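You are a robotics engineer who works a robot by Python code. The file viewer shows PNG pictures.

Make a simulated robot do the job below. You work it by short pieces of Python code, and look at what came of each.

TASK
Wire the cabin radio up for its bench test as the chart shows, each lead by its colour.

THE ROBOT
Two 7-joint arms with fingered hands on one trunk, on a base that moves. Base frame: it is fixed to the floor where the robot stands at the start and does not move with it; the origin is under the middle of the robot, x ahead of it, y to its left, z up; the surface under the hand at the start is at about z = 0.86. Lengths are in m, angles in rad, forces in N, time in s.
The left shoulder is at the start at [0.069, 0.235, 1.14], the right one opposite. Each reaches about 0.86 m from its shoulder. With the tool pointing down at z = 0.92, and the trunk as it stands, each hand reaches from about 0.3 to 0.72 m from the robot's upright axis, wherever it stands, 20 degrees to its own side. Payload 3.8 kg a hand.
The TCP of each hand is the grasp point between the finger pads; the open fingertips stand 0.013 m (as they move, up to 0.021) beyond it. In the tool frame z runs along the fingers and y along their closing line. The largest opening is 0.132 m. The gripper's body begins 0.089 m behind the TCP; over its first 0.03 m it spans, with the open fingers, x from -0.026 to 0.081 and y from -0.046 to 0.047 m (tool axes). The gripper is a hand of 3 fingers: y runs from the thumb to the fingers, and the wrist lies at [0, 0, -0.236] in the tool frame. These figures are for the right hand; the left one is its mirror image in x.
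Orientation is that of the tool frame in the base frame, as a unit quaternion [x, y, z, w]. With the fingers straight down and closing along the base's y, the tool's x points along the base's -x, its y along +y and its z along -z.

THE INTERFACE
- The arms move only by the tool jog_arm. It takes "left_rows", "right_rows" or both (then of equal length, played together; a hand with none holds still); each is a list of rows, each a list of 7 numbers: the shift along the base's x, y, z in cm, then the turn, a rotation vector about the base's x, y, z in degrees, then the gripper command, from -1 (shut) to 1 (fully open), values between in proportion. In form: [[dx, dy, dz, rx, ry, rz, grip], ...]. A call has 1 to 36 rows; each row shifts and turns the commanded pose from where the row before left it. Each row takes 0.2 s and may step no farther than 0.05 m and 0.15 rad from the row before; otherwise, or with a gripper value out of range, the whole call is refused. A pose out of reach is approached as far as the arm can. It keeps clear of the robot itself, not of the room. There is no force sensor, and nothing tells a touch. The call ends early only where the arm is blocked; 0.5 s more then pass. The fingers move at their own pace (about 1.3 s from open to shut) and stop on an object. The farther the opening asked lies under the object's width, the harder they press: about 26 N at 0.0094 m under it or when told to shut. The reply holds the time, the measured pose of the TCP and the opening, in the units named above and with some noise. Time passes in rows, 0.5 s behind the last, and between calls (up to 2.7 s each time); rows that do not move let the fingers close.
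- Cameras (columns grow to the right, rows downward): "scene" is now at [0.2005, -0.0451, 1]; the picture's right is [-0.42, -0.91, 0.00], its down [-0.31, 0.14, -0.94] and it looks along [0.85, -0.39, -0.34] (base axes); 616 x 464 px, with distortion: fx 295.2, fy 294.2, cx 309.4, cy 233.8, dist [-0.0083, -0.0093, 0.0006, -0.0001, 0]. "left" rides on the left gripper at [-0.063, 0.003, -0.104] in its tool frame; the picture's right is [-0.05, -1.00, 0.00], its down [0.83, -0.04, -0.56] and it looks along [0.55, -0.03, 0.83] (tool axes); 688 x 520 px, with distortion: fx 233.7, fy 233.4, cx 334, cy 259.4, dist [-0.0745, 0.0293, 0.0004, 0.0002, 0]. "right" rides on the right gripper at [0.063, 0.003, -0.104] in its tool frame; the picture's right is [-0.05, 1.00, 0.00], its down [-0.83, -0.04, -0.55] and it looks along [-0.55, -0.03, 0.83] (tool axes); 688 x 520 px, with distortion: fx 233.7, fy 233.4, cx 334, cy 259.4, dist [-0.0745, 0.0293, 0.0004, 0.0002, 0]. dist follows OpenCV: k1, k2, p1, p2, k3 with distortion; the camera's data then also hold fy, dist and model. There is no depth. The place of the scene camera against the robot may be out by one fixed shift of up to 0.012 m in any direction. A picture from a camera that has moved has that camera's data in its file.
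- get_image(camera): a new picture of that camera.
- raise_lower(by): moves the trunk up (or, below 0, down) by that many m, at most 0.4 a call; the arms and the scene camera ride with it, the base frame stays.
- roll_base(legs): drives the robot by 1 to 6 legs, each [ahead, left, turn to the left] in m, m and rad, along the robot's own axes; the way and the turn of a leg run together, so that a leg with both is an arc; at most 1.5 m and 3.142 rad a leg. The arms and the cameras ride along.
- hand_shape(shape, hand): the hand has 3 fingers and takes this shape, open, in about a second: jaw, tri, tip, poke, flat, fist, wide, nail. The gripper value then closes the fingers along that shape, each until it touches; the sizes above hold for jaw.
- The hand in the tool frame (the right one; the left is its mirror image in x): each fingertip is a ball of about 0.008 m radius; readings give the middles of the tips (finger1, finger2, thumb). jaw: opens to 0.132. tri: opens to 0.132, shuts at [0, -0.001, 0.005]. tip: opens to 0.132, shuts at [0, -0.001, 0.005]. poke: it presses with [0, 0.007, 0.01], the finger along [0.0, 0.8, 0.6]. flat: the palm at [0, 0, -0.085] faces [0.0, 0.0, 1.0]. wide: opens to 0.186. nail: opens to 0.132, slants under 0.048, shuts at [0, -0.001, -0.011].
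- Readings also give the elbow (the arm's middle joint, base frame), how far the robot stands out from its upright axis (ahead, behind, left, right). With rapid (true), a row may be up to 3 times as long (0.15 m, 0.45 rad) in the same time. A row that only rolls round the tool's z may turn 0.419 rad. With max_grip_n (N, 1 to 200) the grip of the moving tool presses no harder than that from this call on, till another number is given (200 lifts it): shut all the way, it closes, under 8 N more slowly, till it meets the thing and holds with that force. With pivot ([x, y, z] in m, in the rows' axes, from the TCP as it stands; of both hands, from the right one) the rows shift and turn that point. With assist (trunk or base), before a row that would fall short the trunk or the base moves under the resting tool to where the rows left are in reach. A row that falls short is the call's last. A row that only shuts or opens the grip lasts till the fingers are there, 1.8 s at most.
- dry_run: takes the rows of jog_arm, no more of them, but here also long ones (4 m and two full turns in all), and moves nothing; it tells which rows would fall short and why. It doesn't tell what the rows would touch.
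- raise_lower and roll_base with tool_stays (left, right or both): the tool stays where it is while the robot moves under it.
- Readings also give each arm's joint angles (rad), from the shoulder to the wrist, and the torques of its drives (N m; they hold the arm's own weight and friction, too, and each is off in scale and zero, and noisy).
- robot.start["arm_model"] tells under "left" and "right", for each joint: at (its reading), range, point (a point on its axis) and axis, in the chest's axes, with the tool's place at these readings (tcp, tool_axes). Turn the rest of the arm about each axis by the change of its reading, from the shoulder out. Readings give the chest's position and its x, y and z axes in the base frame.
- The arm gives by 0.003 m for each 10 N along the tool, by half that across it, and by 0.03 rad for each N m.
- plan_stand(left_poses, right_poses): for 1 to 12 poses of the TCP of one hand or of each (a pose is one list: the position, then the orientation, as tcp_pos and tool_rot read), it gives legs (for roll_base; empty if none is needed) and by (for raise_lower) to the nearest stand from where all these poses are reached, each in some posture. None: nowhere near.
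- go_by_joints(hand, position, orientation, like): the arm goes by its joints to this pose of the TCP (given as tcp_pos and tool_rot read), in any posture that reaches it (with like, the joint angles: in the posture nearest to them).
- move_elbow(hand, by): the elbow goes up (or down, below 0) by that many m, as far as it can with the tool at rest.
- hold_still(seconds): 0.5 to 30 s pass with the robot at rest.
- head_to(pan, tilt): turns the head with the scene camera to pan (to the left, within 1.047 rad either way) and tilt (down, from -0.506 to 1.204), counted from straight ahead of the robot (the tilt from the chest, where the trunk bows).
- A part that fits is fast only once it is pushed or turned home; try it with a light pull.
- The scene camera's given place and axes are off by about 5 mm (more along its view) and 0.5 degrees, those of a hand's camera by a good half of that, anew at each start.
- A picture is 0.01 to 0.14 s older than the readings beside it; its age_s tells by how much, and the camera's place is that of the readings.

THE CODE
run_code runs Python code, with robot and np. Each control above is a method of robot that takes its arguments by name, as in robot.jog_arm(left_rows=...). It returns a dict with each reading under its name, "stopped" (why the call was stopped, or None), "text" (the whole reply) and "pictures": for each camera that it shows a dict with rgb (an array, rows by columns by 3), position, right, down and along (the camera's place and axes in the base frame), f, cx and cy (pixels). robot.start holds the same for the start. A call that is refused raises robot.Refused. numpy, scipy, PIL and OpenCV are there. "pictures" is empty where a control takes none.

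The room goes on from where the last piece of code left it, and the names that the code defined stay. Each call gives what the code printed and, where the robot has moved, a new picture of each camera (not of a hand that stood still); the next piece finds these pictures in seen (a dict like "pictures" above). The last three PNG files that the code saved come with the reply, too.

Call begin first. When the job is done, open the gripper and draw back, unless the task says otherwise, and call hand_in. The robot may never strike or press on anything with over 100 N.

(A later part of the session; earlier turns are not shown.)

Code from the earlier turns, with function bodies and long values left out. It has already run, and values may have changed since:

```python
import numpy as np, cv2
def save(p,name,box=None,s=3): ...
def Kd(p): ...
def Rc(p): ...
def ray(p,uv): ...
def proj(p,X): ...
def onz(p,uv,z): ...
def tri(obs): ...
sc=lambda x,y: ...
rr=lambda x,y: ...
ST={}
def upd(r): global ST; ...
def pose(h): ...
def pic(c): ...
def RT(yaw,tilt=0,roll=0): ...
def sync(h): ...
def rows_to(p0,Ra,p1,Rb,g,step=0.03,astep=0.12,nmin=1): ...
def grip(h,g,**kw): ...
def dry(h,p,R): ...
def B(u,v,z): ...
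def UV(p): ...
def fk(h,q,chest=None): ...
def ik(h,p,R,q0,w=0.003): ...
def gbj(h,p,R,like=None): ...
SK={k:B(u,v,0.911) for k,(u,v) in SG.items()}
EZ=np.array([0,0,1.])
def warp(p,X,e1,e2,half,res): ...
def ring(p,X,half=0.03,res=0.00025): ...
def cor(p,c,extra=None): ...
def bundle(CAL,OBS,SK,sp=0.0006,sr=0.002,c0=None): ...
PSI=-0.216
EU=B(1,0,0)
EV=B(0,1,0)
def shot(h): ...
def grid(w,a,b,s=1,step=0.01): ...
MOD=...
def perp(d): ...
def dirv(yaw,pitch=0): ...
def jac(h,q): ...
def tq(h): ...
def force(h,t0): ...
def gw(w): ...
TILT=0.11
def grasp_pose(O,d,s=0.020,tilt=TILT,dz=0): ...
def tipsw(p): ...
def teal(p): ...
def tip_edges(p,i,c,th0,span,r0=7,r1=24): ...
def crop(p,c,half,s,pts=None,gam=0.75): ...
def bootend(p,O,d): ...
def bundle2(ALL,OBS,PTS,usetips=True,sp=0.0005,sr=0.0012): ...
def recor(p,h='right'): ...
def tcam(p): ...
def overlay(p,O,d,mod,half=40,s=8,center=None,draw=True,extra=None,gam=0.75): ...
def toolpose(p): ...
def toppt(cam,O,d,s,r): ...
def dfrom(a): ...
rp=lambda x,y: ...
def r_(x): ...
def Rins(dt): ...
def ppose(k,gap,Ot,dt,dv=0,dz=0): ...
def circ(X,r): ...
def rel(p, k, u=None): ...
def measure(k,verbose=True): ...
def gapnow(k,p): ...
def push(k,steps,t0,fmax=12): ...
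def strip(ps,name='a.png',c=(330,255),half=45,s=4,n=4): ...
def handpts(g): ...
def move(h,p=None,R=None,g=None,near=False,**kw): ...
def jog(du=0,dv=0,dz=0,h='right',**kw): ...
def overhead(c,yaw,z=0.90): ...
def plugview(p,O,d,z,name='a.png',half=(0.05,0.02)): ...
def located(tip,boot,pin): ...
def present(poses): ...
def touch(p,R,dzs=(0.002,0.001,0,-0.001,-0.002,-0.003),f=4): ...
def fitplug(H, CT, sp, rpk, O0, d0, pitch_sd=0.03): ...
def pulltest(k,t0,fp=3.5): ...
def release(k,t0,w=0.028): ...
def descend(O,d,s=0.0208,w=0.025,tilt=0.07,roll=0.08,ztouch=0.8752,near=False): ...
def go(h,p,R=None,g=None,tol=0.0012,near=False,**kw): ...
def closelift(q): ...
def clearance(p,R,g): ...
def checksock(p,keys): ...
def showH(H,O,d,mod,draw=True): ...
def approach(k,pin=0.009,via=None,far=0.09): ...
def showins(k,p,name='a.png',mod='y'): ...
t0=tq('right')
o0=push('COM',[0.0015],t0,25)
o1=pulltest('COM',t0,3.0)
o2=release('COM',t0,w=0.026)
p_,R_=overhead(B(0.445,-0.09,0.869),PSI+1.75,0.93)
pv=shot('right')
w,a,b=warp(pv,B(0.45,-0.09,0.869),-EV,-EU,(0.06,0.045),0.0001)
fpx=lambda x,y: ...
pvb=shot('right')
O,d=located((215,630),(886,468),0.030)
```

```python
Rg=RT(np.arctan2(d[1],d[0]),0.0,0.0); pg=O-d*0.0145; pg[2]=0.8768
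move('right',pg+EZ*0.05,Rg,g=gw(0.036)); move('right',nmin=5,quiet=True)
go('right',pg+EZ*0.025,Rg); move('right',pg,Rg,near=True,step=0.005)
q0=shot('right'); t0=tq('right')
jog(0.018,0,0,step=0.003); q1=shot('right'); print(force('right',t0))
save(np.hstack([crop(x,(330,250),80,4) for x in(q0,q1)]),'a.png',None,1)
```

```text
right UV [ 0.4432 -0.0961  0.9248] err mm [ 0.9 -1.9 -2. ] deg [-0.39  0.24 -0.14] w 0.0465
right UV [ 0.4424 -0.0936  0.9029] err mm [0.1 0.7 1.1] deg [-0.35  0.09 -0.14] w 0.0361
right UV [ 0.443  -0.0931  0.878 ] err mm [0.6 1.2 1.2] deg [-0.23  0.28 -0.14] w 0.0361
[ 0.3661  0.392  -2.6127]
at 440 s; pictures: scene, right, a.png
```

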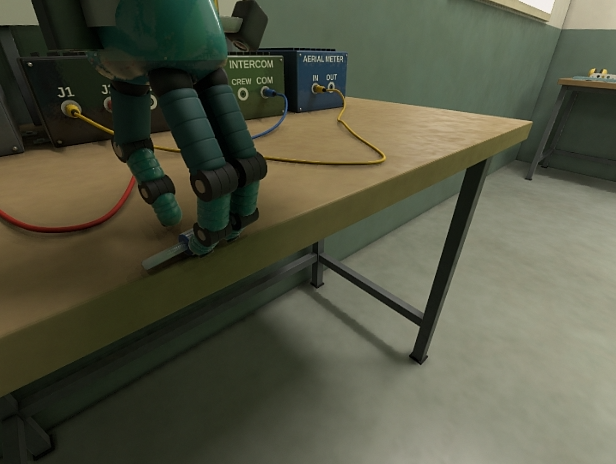

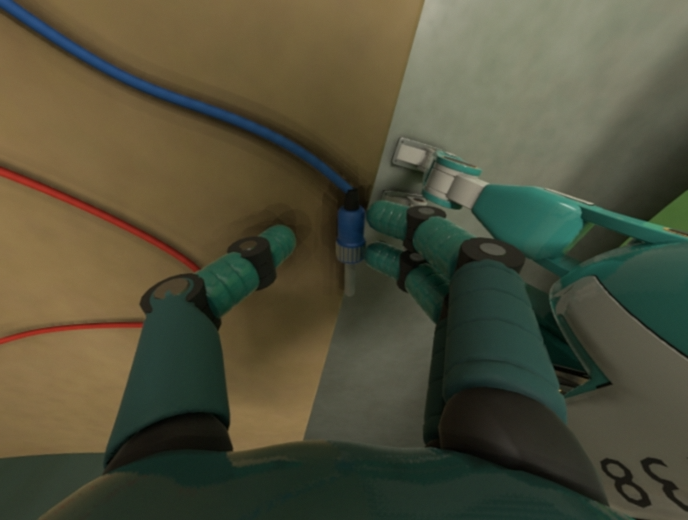

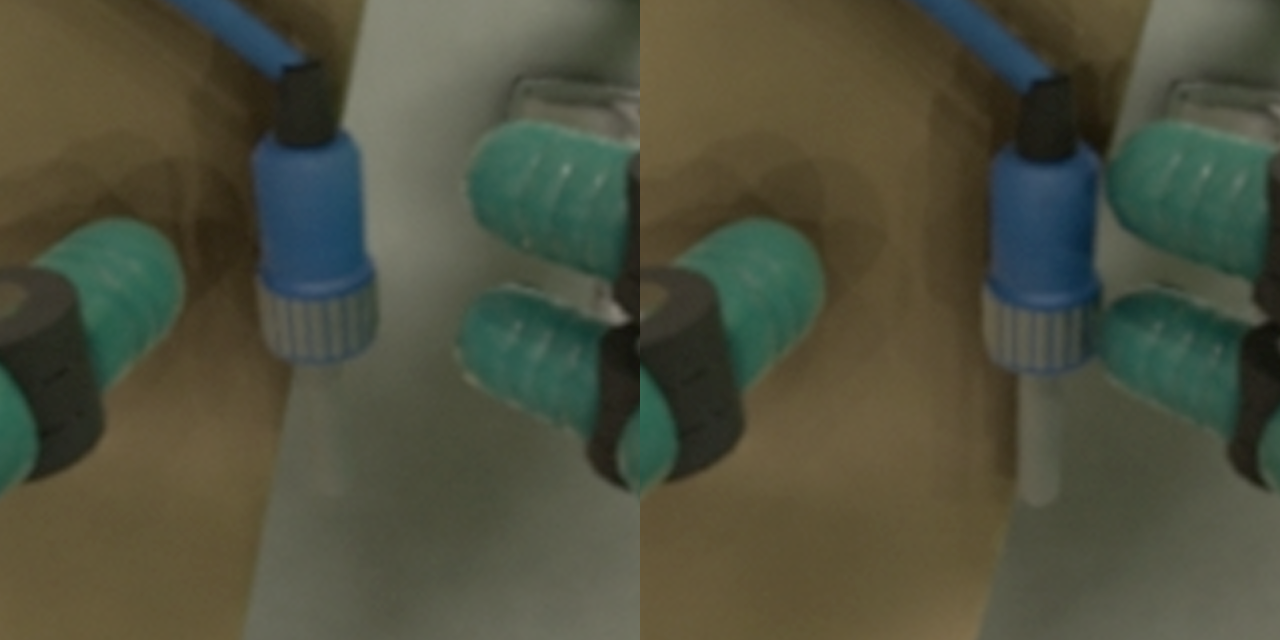

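```python
jog(0.038,0.004,0,step=0.003); q2=shot('right'); print(force('right',t0))
jog(-0.005,0,0,step=0.003); jog(0,0,0.035,step=0.01)
p_,R_=overhead(B(0.485,-0.09,0.869),PSI+1.75,0.915)
move('right',p_,R_,g=gw(0.07)); move('right',nmin=3,quiet=True)
pv=shot('right')
w,a,b=warp(pv,B(0.485,-0.09,0.869),-EV,-EU,(0.06,0.045),0.0001); save(grid(np.uint8(255*(w/255.)**0.7),a,b),'a.png',None,1)
```

```text
[ 0.2068  0.2798 -3.581 ]
right UV [ 0.4785 -0.0443  0.9166] err mm [1.5 1.4 1.6] deg [-0.32  0.35 -0.08] w 0.0692
at 447 s; pictures: scene, right, a.png
```

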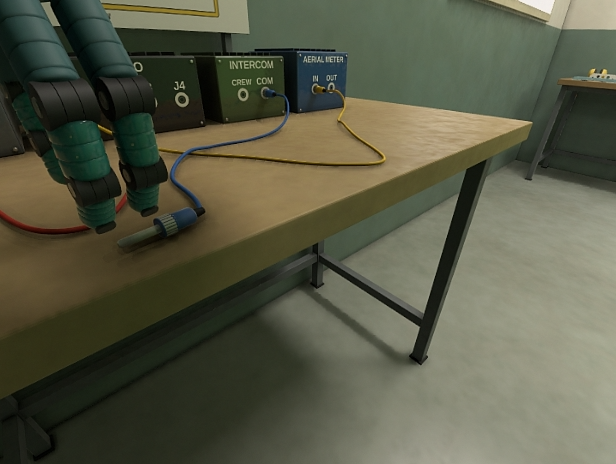

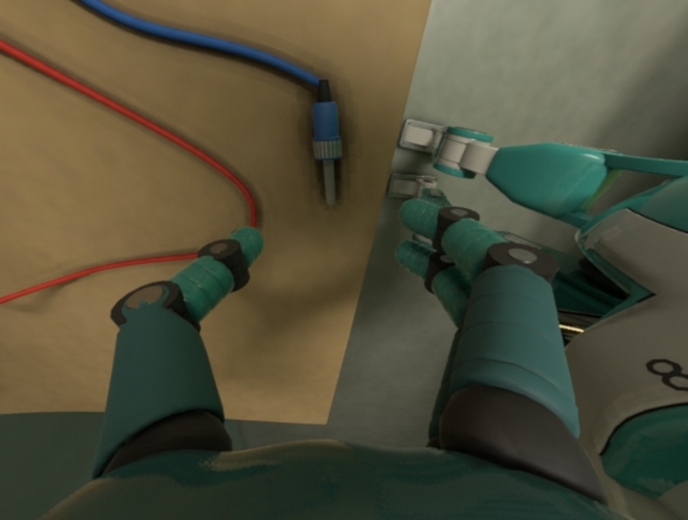

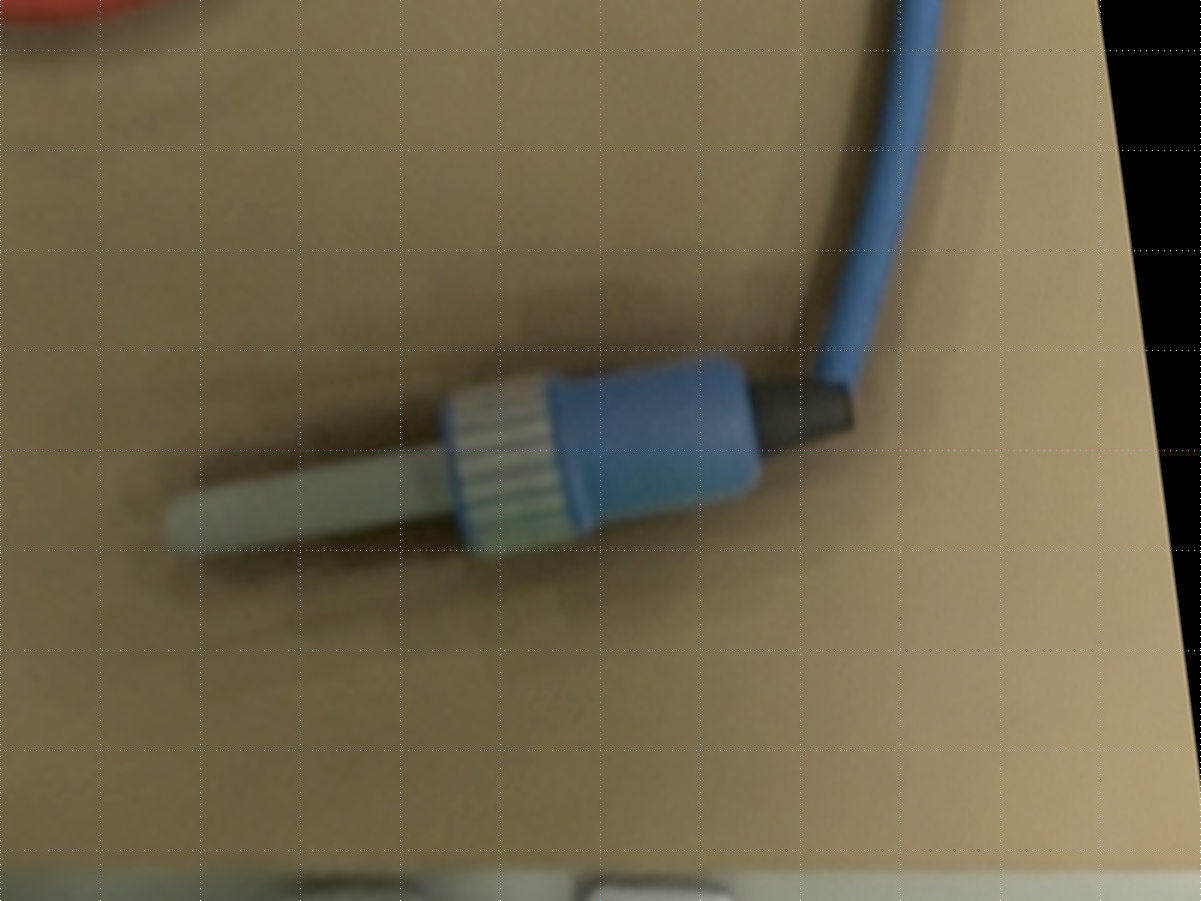

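```python
fpx=lambda x,y:B(0.485-(y-450)*1e-4,-0.09-(x-600)*1e-4,0.869)
O,d=located((163,528),(853,403),0.030)
pg,Rg=descend(O,d,s=0.0212)
q=shot('right')
Opre=Rg.inv().apply(O-pg-EZ*0.004);dpre=Rg.inv().apply(d); print(Opre,dpre)
save(overlay(tcam(q),Opre,dpre,MOD['b'],55,8,center=(330,250)),'a.png',None,1)
```

```text
L 0.07012310603502953 O [ 0.4826 -0.0759  0.869 ] yaw 100.26830579801025
clear (np.float64(0.289074887736417), np.float64(-0.001489968616218973), np.float64(0.1566213299796686))
w 0.0259 [[0.0119, 0.0199, 0.0052], [-0.012, 0.0213, 0.0051], [0.0, -0.021, 0.004]]
right UV [ 0.4884 -0.0972  0.8966] err mm [ 1.6 -0.2 -0.6] deg [-0.18 -0.16 -0.16] w 0.0257
[-0.0207 -0.0005  0.0117] [-0.9976 -0.      0.0699]
at 453 s; pictures: scene, right, a.png
```

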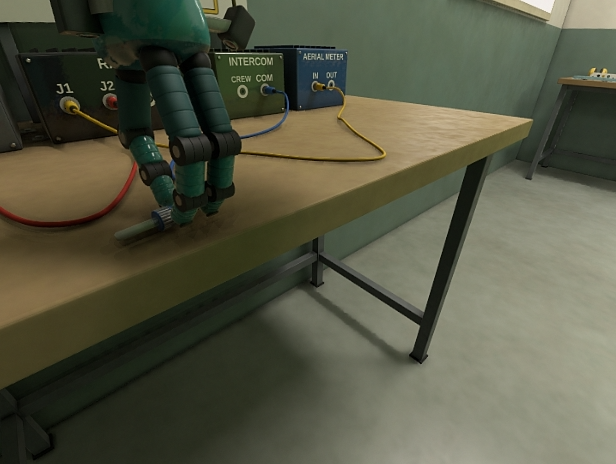

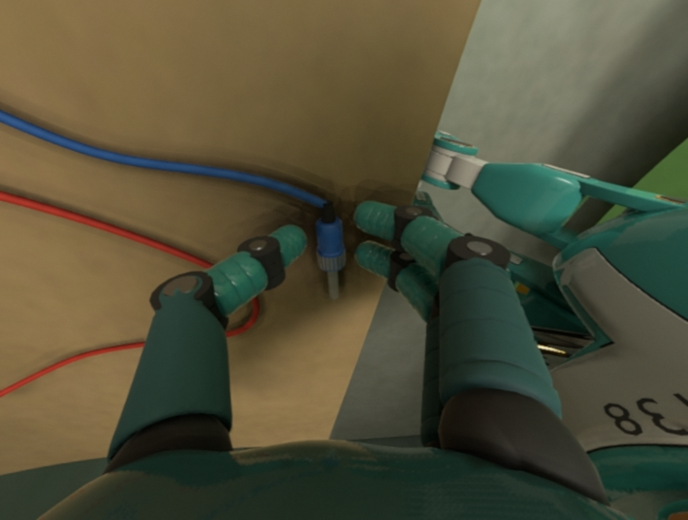

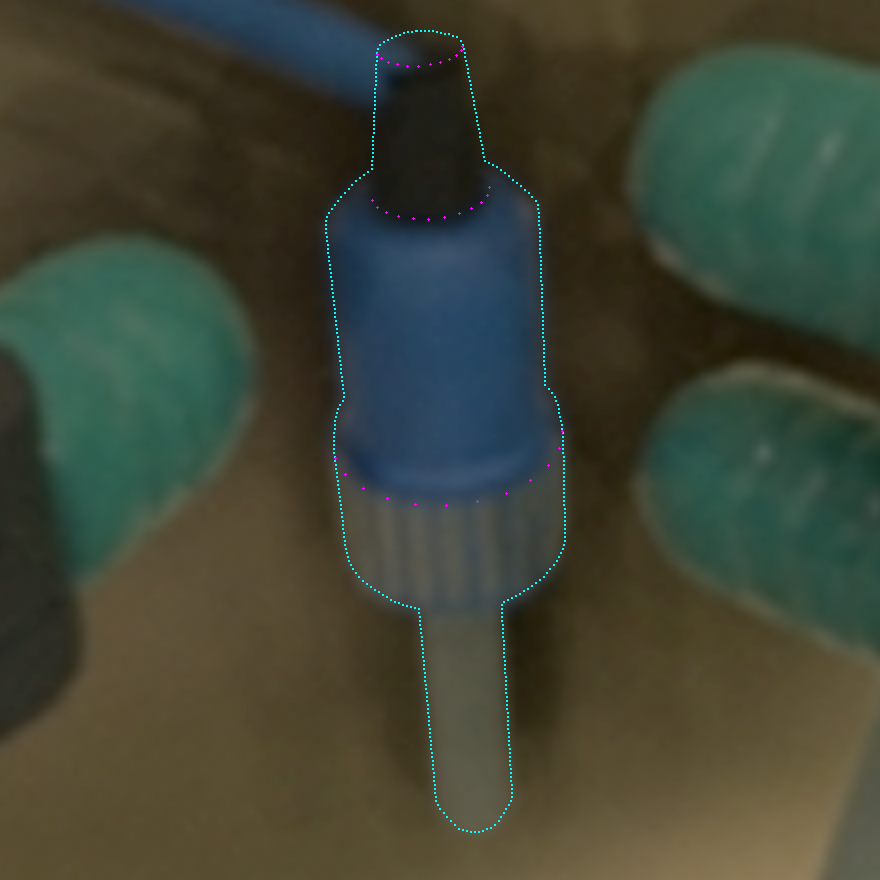

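```python
pg=pg+d*0.0006
move('right',pg+EZ*0.004,Rg,near=True,quiet=True)
grip('right',gw(0.019),near=True)
q=touch(pg,Rg,dzs=(0.002,0.001,0,-0.001,-0.002),f=3.5); closelift(q)
```

```text
w 0.02 [[0.0116, 0.0172, 0.0047], [-0.0122, 0.0163, 0.0056], [-0.0001, -0.0184, 0.004]]
0.002 [-0.8 -0.7  2.4] [-0.2 -0.3  0.4] 0.0195 [0.006  0.0056 0.0041]
0.001 [ 1.7 -0.7  0.9] [-0.4 -0.5  1.9] 0.0195 [0.006  0.0056 0.0041]
0 [ 1.6 -0.3  1.4] [ 0.9 -0.2  2.7] 0.0173 [0.006  0.0056 0.0038]
-0.001 [ 0.8 -0.3  1. ] [ 1.5 -1.9  6.6] 0.0175 [0.006  0.0056 0.0038]
w 0.0093 [[0.0124, 0.0107, 0.0055], [-0.0117, 0.0123, 0.0051], [-0.0002, -0.0129, 0.0042]]
0.0092
0.0094
0.0094 [[0.0121, 0.0102, 0.0047], [-0.0117, 0.0123, 0.0051], [-0.0008, -0.0118, 0.0029]]
at 459 s; pictures: scene, right, b.png
```

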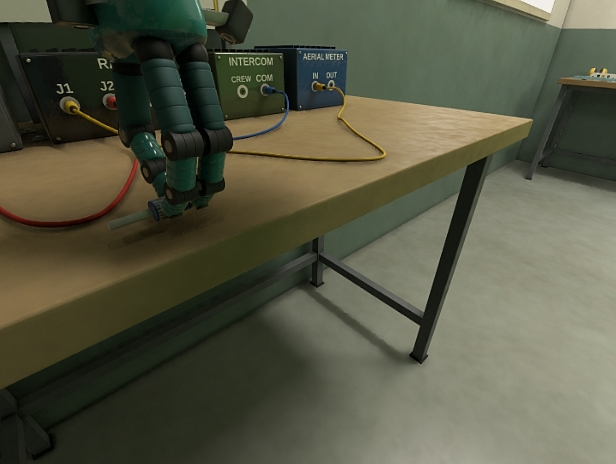

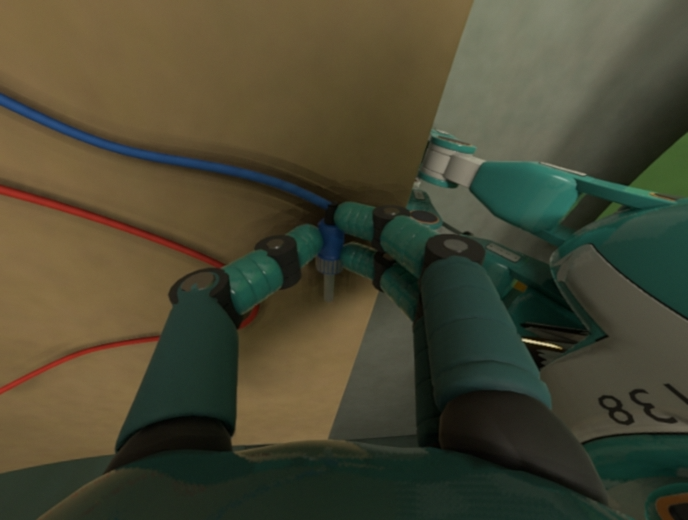

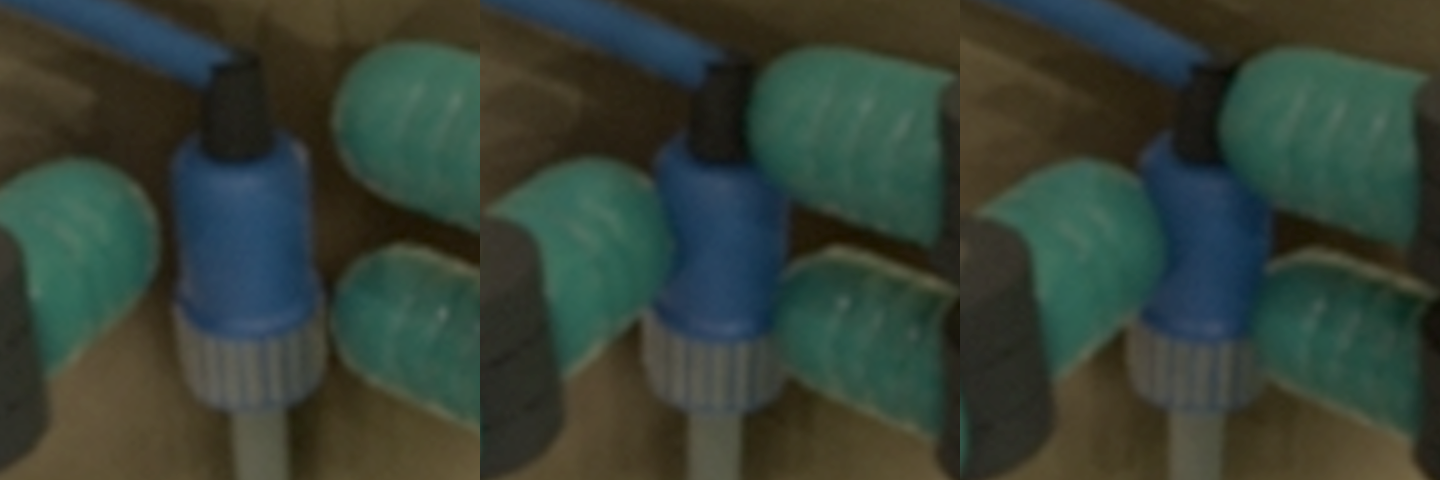

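```python
jog(0.005,0,0.045,step=0.012); print(ST['right_width']); assert ST['right_width']>0.005
move('right',B(0.52,-0.07,0.975),RT(PSI+1.7,TILT),step=0.015)
r=upd(robot.roll_base(legs=[[0.09,-0.10,0]])); sync('left');sync('right')
rb=UV([*ST['robot x, y, heading'][:2],0]); print(rb,UV(pose('right')[0]),ST['right_width'])
upd(robot.head_to(pan=-0.1,tilt=0.1))
H=present([(0.61,rb[1]-0.06,0.98,1.65),(0.62,rb[1]-0.03,0.975,1.85)])
checksock(H[-1][1],['14','J4','CREW','OUT'])
Ot=np.array([-0.021,-0.0015,0.0088]); dt=dfrom([-0.10,0.07])
CT=showH(H,Ot,dt,'b')
```

```text
0.0094
right UV [ 0.5209 -0.0708  0.9745] err mm [ 0.9 -0.8 -0.5] deg [-0.31  0.06  0.03] w 0.0093
[ 0.1868 -0.0583  0.    ] [ 0.6112 -0.1649  0.9744] 0.0093
right UV [ 0.6104 -0.1198  0.9811] err mm [ 0.4 -1.5  1.1] deg [0.27 0.06 0.13] w 0.0093
right UV [ 0.6206 -0.0879  0.9759] err mm [0.6 0.4 0.9] deg [ 0.15  0.17 -0.04] w 0.0093
14 [-0.  -0.1  0.2] 0.0121 0.00012
J4 [ 0.  -0.2 -0.3] 0.0121 0.00012
CREW [-0.  -0.2 -0.3] 0.012 0.00014
OUT [ 0.  -0.  -0.1] 0.0121 0.00028
at 467 s; pictures: scene, right, left, a.png, b.png
```

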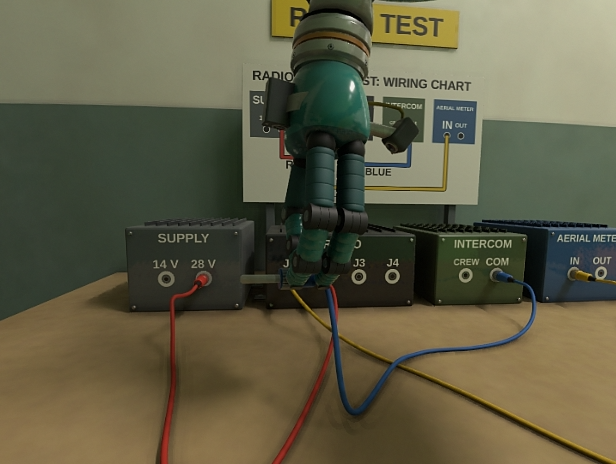

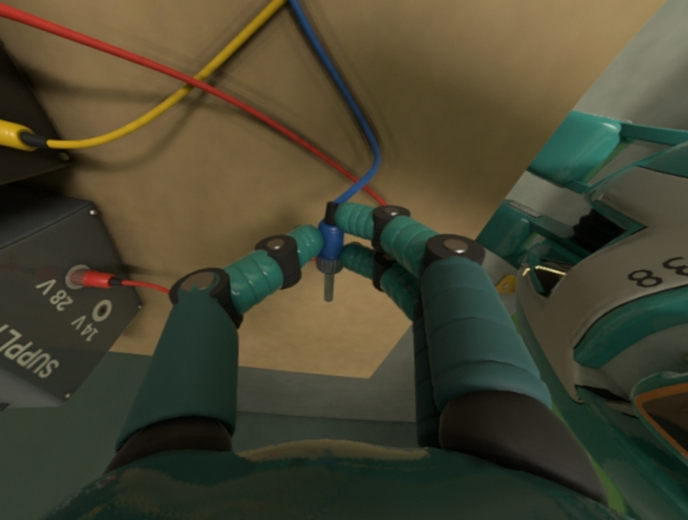

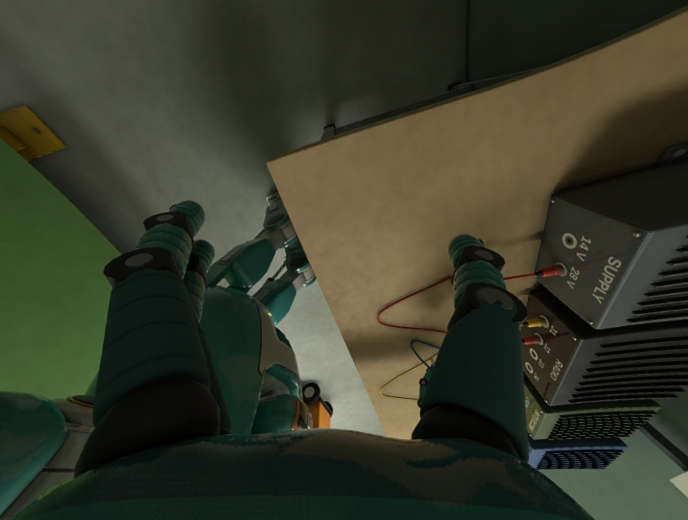

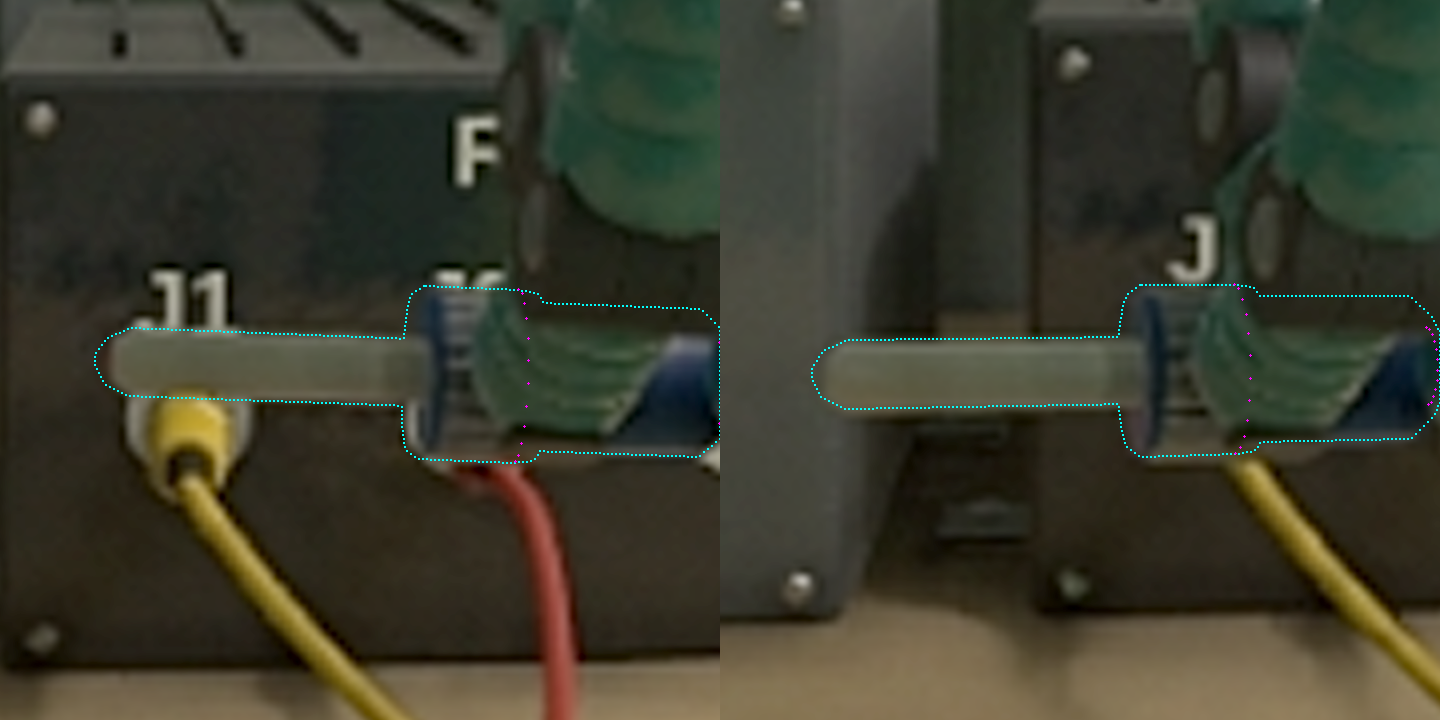

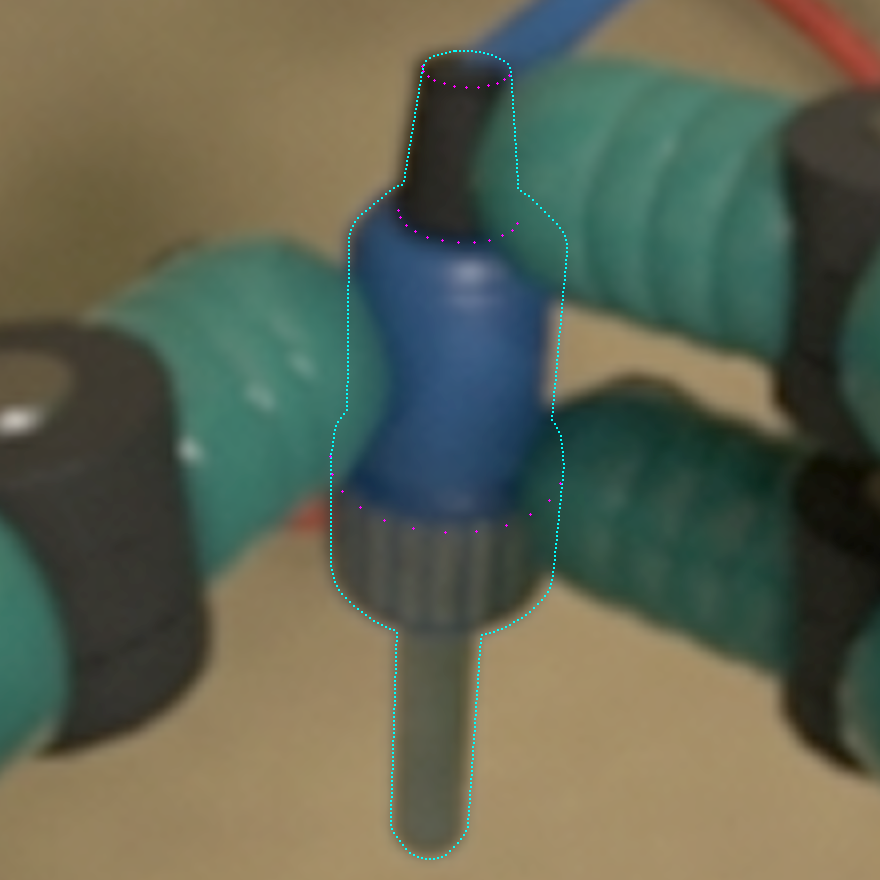

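```python
Ot,dt=fitplug(H,CT,[[(0.0003,0,(431,376)),(-0.0268,0,(143,365))],[(0.0003,0,(431,376)),(-0.0268,0,(141,379))]],[(-0.0268,0,(427,821)),(0.040,0,(462,70)),(0.0102,0.00825,(443,524))],Ot,dt)
e,p=approach('J4',pin=0.030,far=0.06,via=(B(0.66,-0.2,0.985),RT(PSI+0.8,TILT)))
jog(0.006,e[1]*0.7,e[2]*0.5); p=shot('right'); print(np.round(gapnow('J4',p)*1000,1))
ps=shot('scene'); t,R=toolpose(p)
save(np.hstack([overlay(tcam(p),Ot,dt,MOD['b'],62,7,center=(330,265),gam=0.6),overlay(ps,t+R.apply(Ot),R.apply(dt),MOD['b'],31,14)]),'a.png',None,1)
```

```text
fit [-0.0206 -0.0015  0.0087 -0.0967  0.0698] sd [0.0004 0.0002 0.0005 0.0056 0.008 ]
[-1.1 -0.3  0.3 -0.  -1.3 -0.4  0.4  0.   0.5 -1.   0.3 -2.  -0.3  1.2
 -0.8 -1.8 -0.7 -0.6 -1.8 -0.9  0. ]
right UV [ 0.6604 -0.2012  0.9845] err mm [ 0.4 -1.2 -0.5] deg [0.23 0.08 0.08] w 0.0093
right UV [ 0.7287 -0.2457  0.9605] err mm [-0.9  0.7 -0.5] deg [-0.29 -0.42  0.43] w 0.009
right UV [ 0.763  -0.2464  0.9208] err mm [-0.5  0.  -0.2] deg [-0.17 -0.4   0.43] w 0.009
[2.093, 1.068, -1.761, 1.538, 1.836, -1.248, -0.819]
socket - plug front (u,v,z) mm [56.7 -0.1  0.8] by readings [56.7 -0.3  0.5] axis [1.     0.0069 0.0058] r 0.0122 w 0.009
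socket - plug front (u,v,z) mm [49.   0.3  1. ] by readings [49.   0.2  0.4] axis [1.     0.007  0.0062] r 0.0122 w 0.009
socket - plug front (u,v,z) mm [45.1  0.1 -0.6] by readings [45.1 -0.1 -0.8] axis [1.     0.0071 0.007 ] r 0.0122 w 0.009
[38.6  0.2 -1.1]
at 476 s; pictures: scene, right, a.png
```

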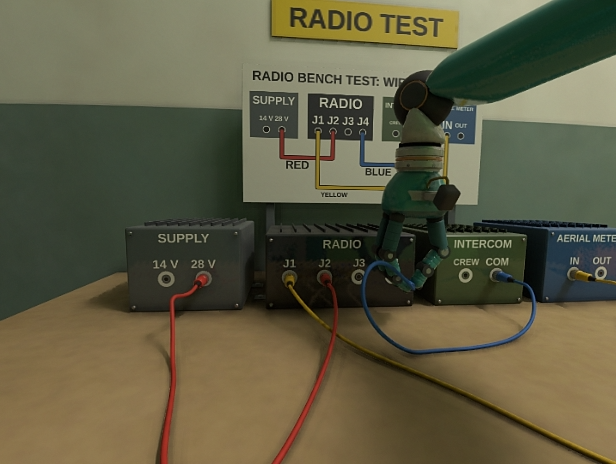

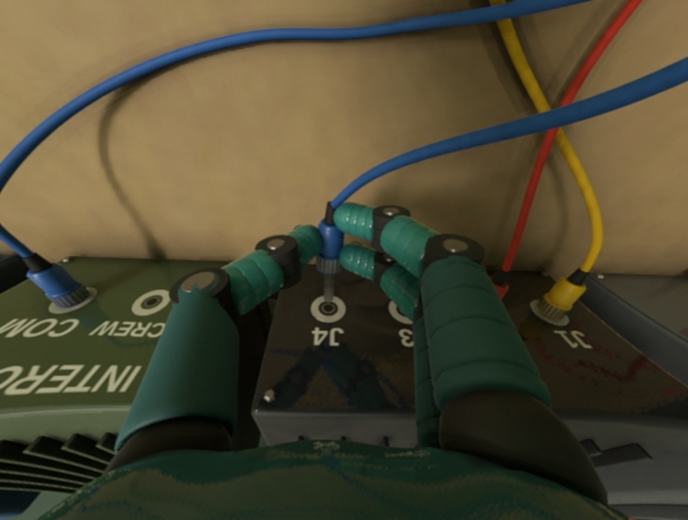

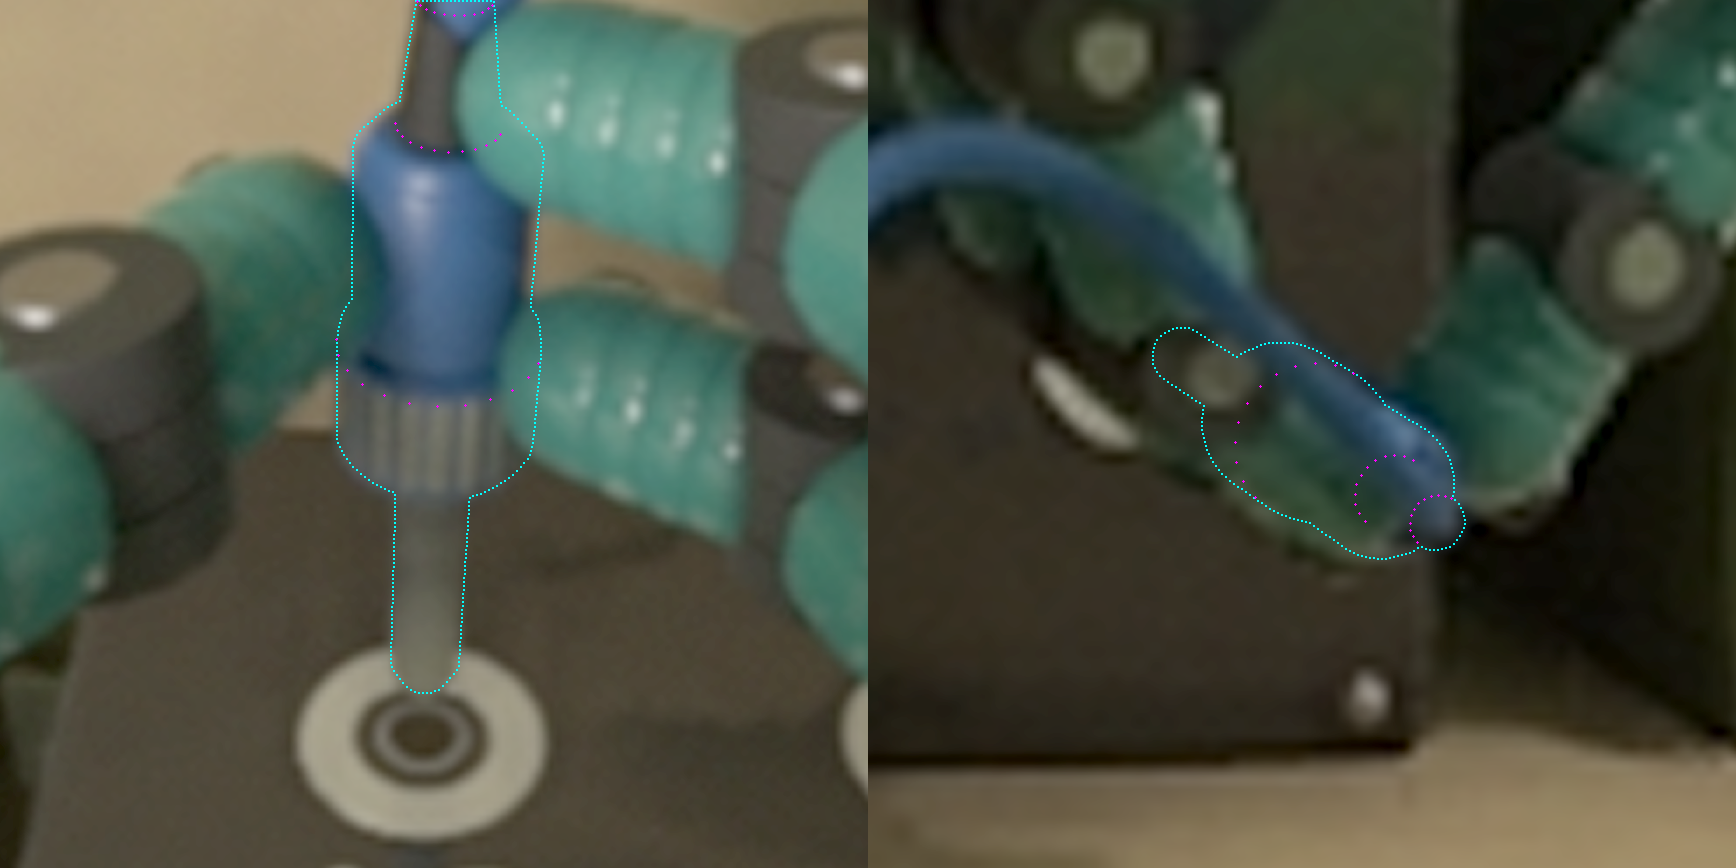

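```python
jog(0.003,0,-0.0003); t0=tq('right')
out=push('J4',[0.002]*4+[0.0025]*8,t0,8); strip(out[-8:],c=(330,265),half=45)
```

```text
cmd gap 32.4 meas [34.9 -0.5 -1.1] F [ 0.2  0.  -0.4] w 0.009
cmd gap 30.4 meas [32.   0.7 -2.1] F [ 0.2 -0.1 -0.9] w 0.009
cmd gap 28.4 meas [30.1  0.3 -2. ] F [-0.  0. -0.] w 0.009
cmd gap 26.4 meas [27.4 -0.2 -0.9] F [ 0.1  0.  -0.2] w 0.009
cmd gap 23.9 meas [25.8  0.3 -0.7] F [-0.6  0.1 -2.1] w 0.009
cmd gap 21.4 meas [23.7 -0.7 -1. ] F [-0.6 -0.2 -1.2] w 0.009
cmd gap 18.9 meas [19.1 -0.7 -0.2] F [-0.3  0.  -1. ] w 0.009
cmd gap 16.4 meas [19.3 -0.  -0.9] F [-1.6  0.  -1.5] w 0.009
cmd gap 13.9 meas [16.8 -0.5 -0.5] F [-4.2 -0.3 -0.8] w 0.009
cmd gap 11.4 meas [13.9 -0.6 -0.6] F [-3.7  0.  -0.6] w 0.009
cmd gap 8.9 meas [11.5 -0.6 -0.1] F [-4.3  0.2 -0.8] w 0.009
cmd gap 6.4 meas [10.2  0.3 -0.1] F [-6.9 -0.1 -1.4] w 0.0089
at 486 s; pictures: scene, right, a.png
```

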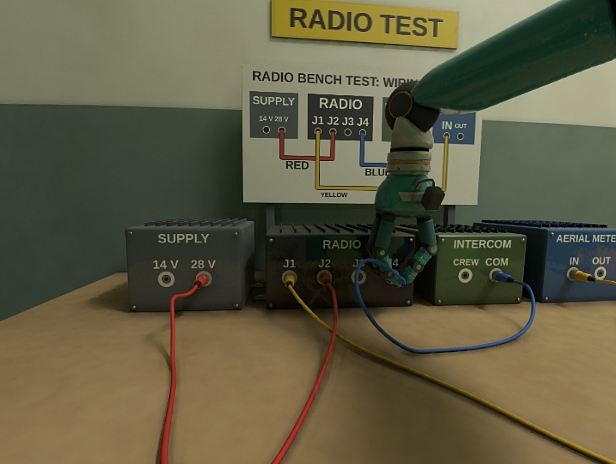

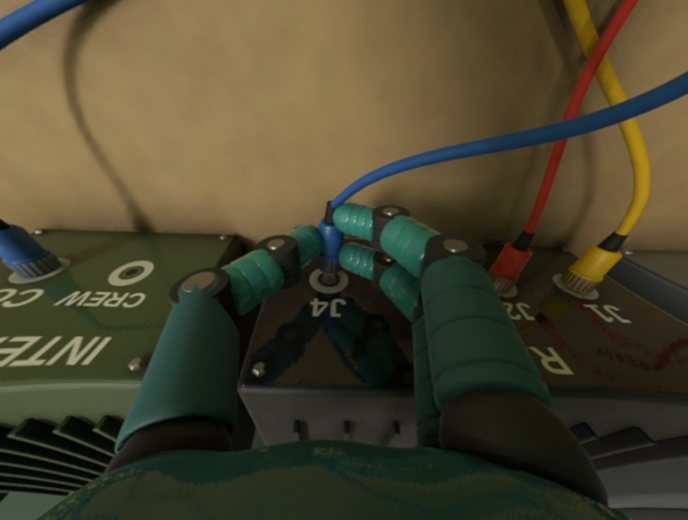

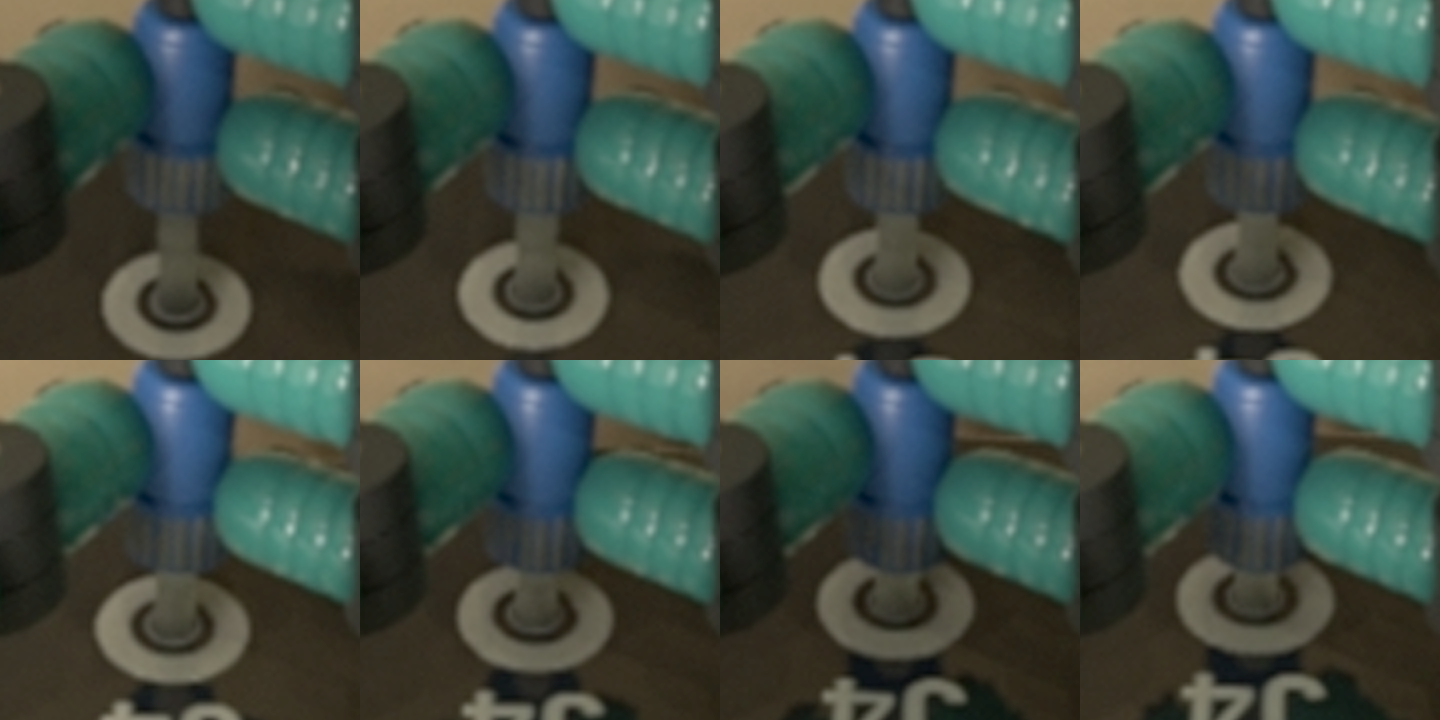

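```python
jog(0,-0.0003,-0.0003)
out2=push('J4',[0.002]*4+[0.0015]*9,t0,19); strip(out2[-8:]); print(ST['right_fingertips'])
```

```text
cmd gap 4.4 meas [ 9.4 -0.1  0.5] F [-9.1  0.6 -1. ] w 0.009
cmd gap 2.4 meas [ 8.7 -0.1 -1. ] F [-12.1   0.2  -0.2] w 0.009
cmd gap 0.4 meas [6.3 0.3 0.1] F [-10.8   0.4   0.1] w 0.0089
cmd gap -1.6 meas [ 3.1 -0.2 -0.7] F [-8.9  0.8 -1.8] w 0.0089
cmd gap -3.1 meas [ 1.4  0.4 -0.1] F [-10.2   0.8  -0.1] w 0.0089
cmd gap -4.6 meas [ 0.4  0.2 -0.6] F [-10.1   0.8  -0.5] w 0.0089
cmd gap -6.1 meas [-0.1 -0.6 -0.3] F [-10.4  -0.   -1.3] w 0.0089
cmd gap -7.6 meas [-2.2 -0.6 -0.3] F [-11.3  -0.8  -0.1] w 0.0089
cmd gap -9.1 meas [-2.2 -0.4 -0.6] F [-14.9  -0.8   0.2] w 0.0089
cmd gap -10.6 meas [-2.2 -0.5 -0.6] F [-14.4   0.2  -2.1] w 0.0089
cmd gap -12.1 meas [-2.6  0.2 -0.3] F [-19.4  -0.6  -1.3] w 0.0089
[[0.0121, 0.0102, 0.0047], [-0.0117, 0.0123, 0.0051], [-0.0008, -0.0118, 0.0029]]
at 492 s; pictures: scene, right, a.png
```

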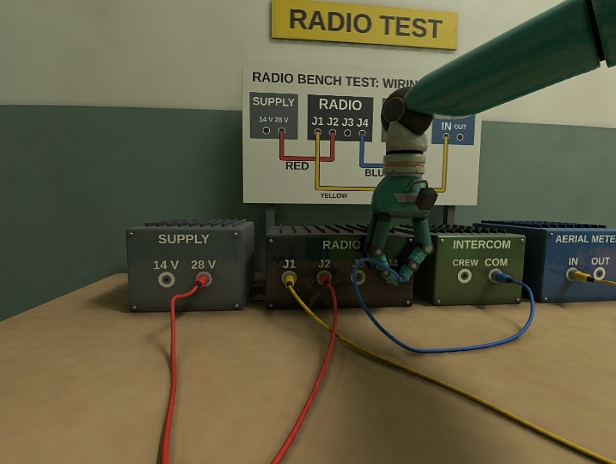

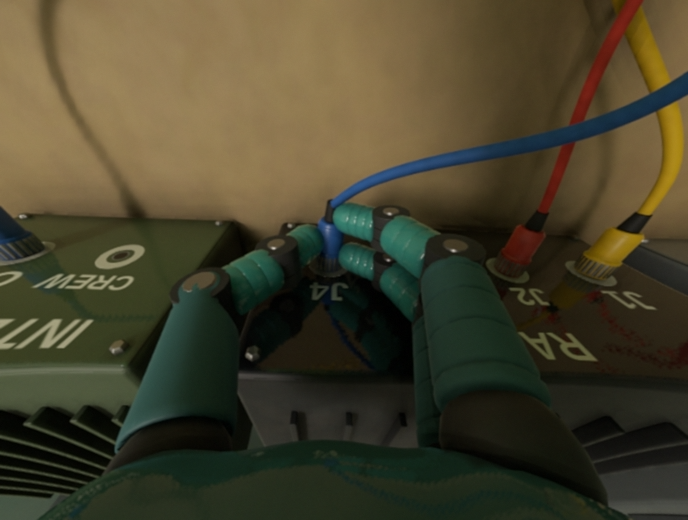

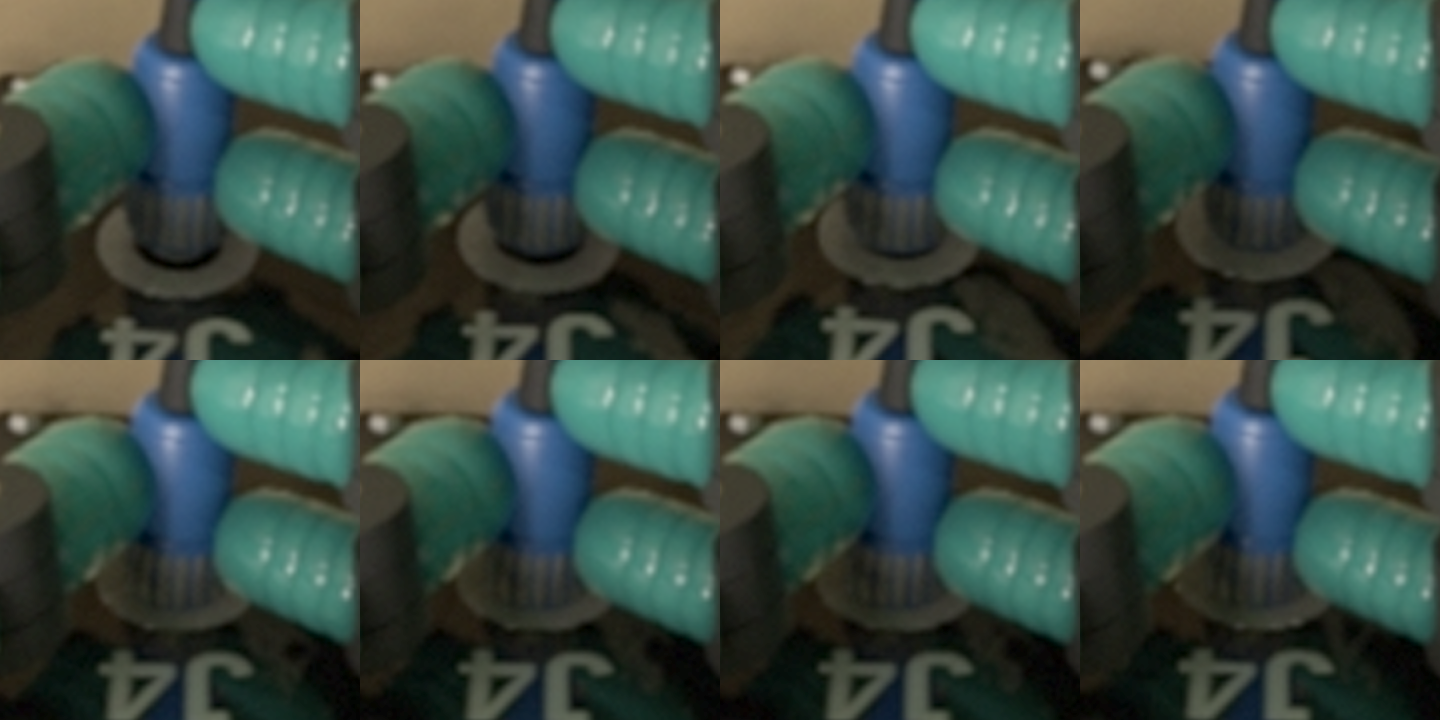

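```python
o1=pulltest('J4',t0,3.0)
o=push('J4',[0.003,0.002,0.002],t0,12); o+=push('J4',[-0.004],t0,60)
move('right',g=gw(0.026),quiet=True,near=True); move('right',nmin=3,near=True,quiet=True); pa=shot('right')
jog(-0.004,0,0.025,step=0.008); pb=shot('right')
jog(-0.004,0,0.04,step=0.01); jog(-0.04,0,0.005); grip('right',1); move('right',nmin=3,quiet=True)
strip([out2[-1],o1[-1],pa,pb],'b.png')
INS={}
for k,v in[('J4',-0.225),('COM',-0.405),('IN',-0.54),('J2',-0.12),('J1',-0.10),('28',0.02)]:
    move('right',B(0.765 if k not in('IN','28') else 0.745,v,0.975),RT(PSI,0.12),step=0.025); INS[k]=shot('right')
ims=[]
for k,m in[('28','r'),('J1','y'),('J2','r'),('J4','b'),('COM','b'),('IN','y')]:
    mod=[x for x in MOD[m] if x[0]>=0][1:]; mod=[(0,0.0074)]*3+mod
    ims.append(overlay(INS[k],SK[k],EU,mod,34,7,center=proj(INS[k],SK[k]-EU*0.012),gam=0.65,extra=circ(SK[k],0.0123)))
save(np.vstack([np.hstack(ims[:3]),np.hstack(ims[3:])]),'a.png',None,1)
```

```text
cmd gap -9.1 meas [-2.5 -0.4  0.2] F [-14.    0.   -1.3] w 0.0089
cmd gap -6.1 meas [-2.1  0.6 -0.8] F [-9.2  0.3 -1.9] w 0.0089
cmd gap -3.1 meas [-1.8  0.2 -0.4] F [-1.7  1.9 -2.6] w 0.0089
cmd gap -1.6 meas [-1.  -0.1 -0.6] F [ 2.6  1.2 -3.1] w 0.0083
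cmd gap -0.1 meas [-1.  -0.4 -0.7] F [ 6.   0.7 -1.5] w 0.008
cmd gap -3.1 meas [-0.2  0.1 -1.4] F [-0.7  0.7 -0.1] w 0.0065
cmd gap -5.1 meas [-0.2  0.2 -1.2] F [-5.5  0.5  1. ] w 0.0065
cmd gap -7.1 meas [-2.7  0.1 -1.5] F [-10.    0.3   1. ] w 0.0064
cmd gap -3.1 meas [-1.7  0.2 -2.2] F [-4.   1.4  1.5] w 0.0064
w 0.1309 [[0.0126, 0.0741, 0.0051], [-0.012, 0.0745, 0.0054], [-0.0006, -0.0743, 0.0036]]
right UV [ 0.7621 -0.2246  0.9755] err mm [-2.9  0.4  0.5] deg [ 0.07 -0.27  0.18] w 0.1303
right UV [ 0.7652 -0.4044  0.9745] err mm [ 0.2  0.6 -0.5] deg [-0.07  0.06  0.06] w 0.1303
right UV [ 0.7434 -0.5399  0.9743] err mm [-1.6  0.1 -0.7] deg [ 0.05 -0.03  0.08] w 0.1303
right UV [ 0.7633 -0.1214  0.9771] err mm [-1.7 -1.4  2.1] deg [-0.07  0.06  0.06] w 0.1303
right UV [ 0.7636 -0.1002  0.9754] err mm [-1.4 -0.2  0.4] deg [-0.19  0.05  0.05] w 0.1303
right UV [0.7438 0.0182 0.9757] err mm [-1.2 -1.8  0.7] deg [-0.06 -0.05  0.06] w 0.1303
at 516 s; pictures: scene, right, b.png, a.png
```

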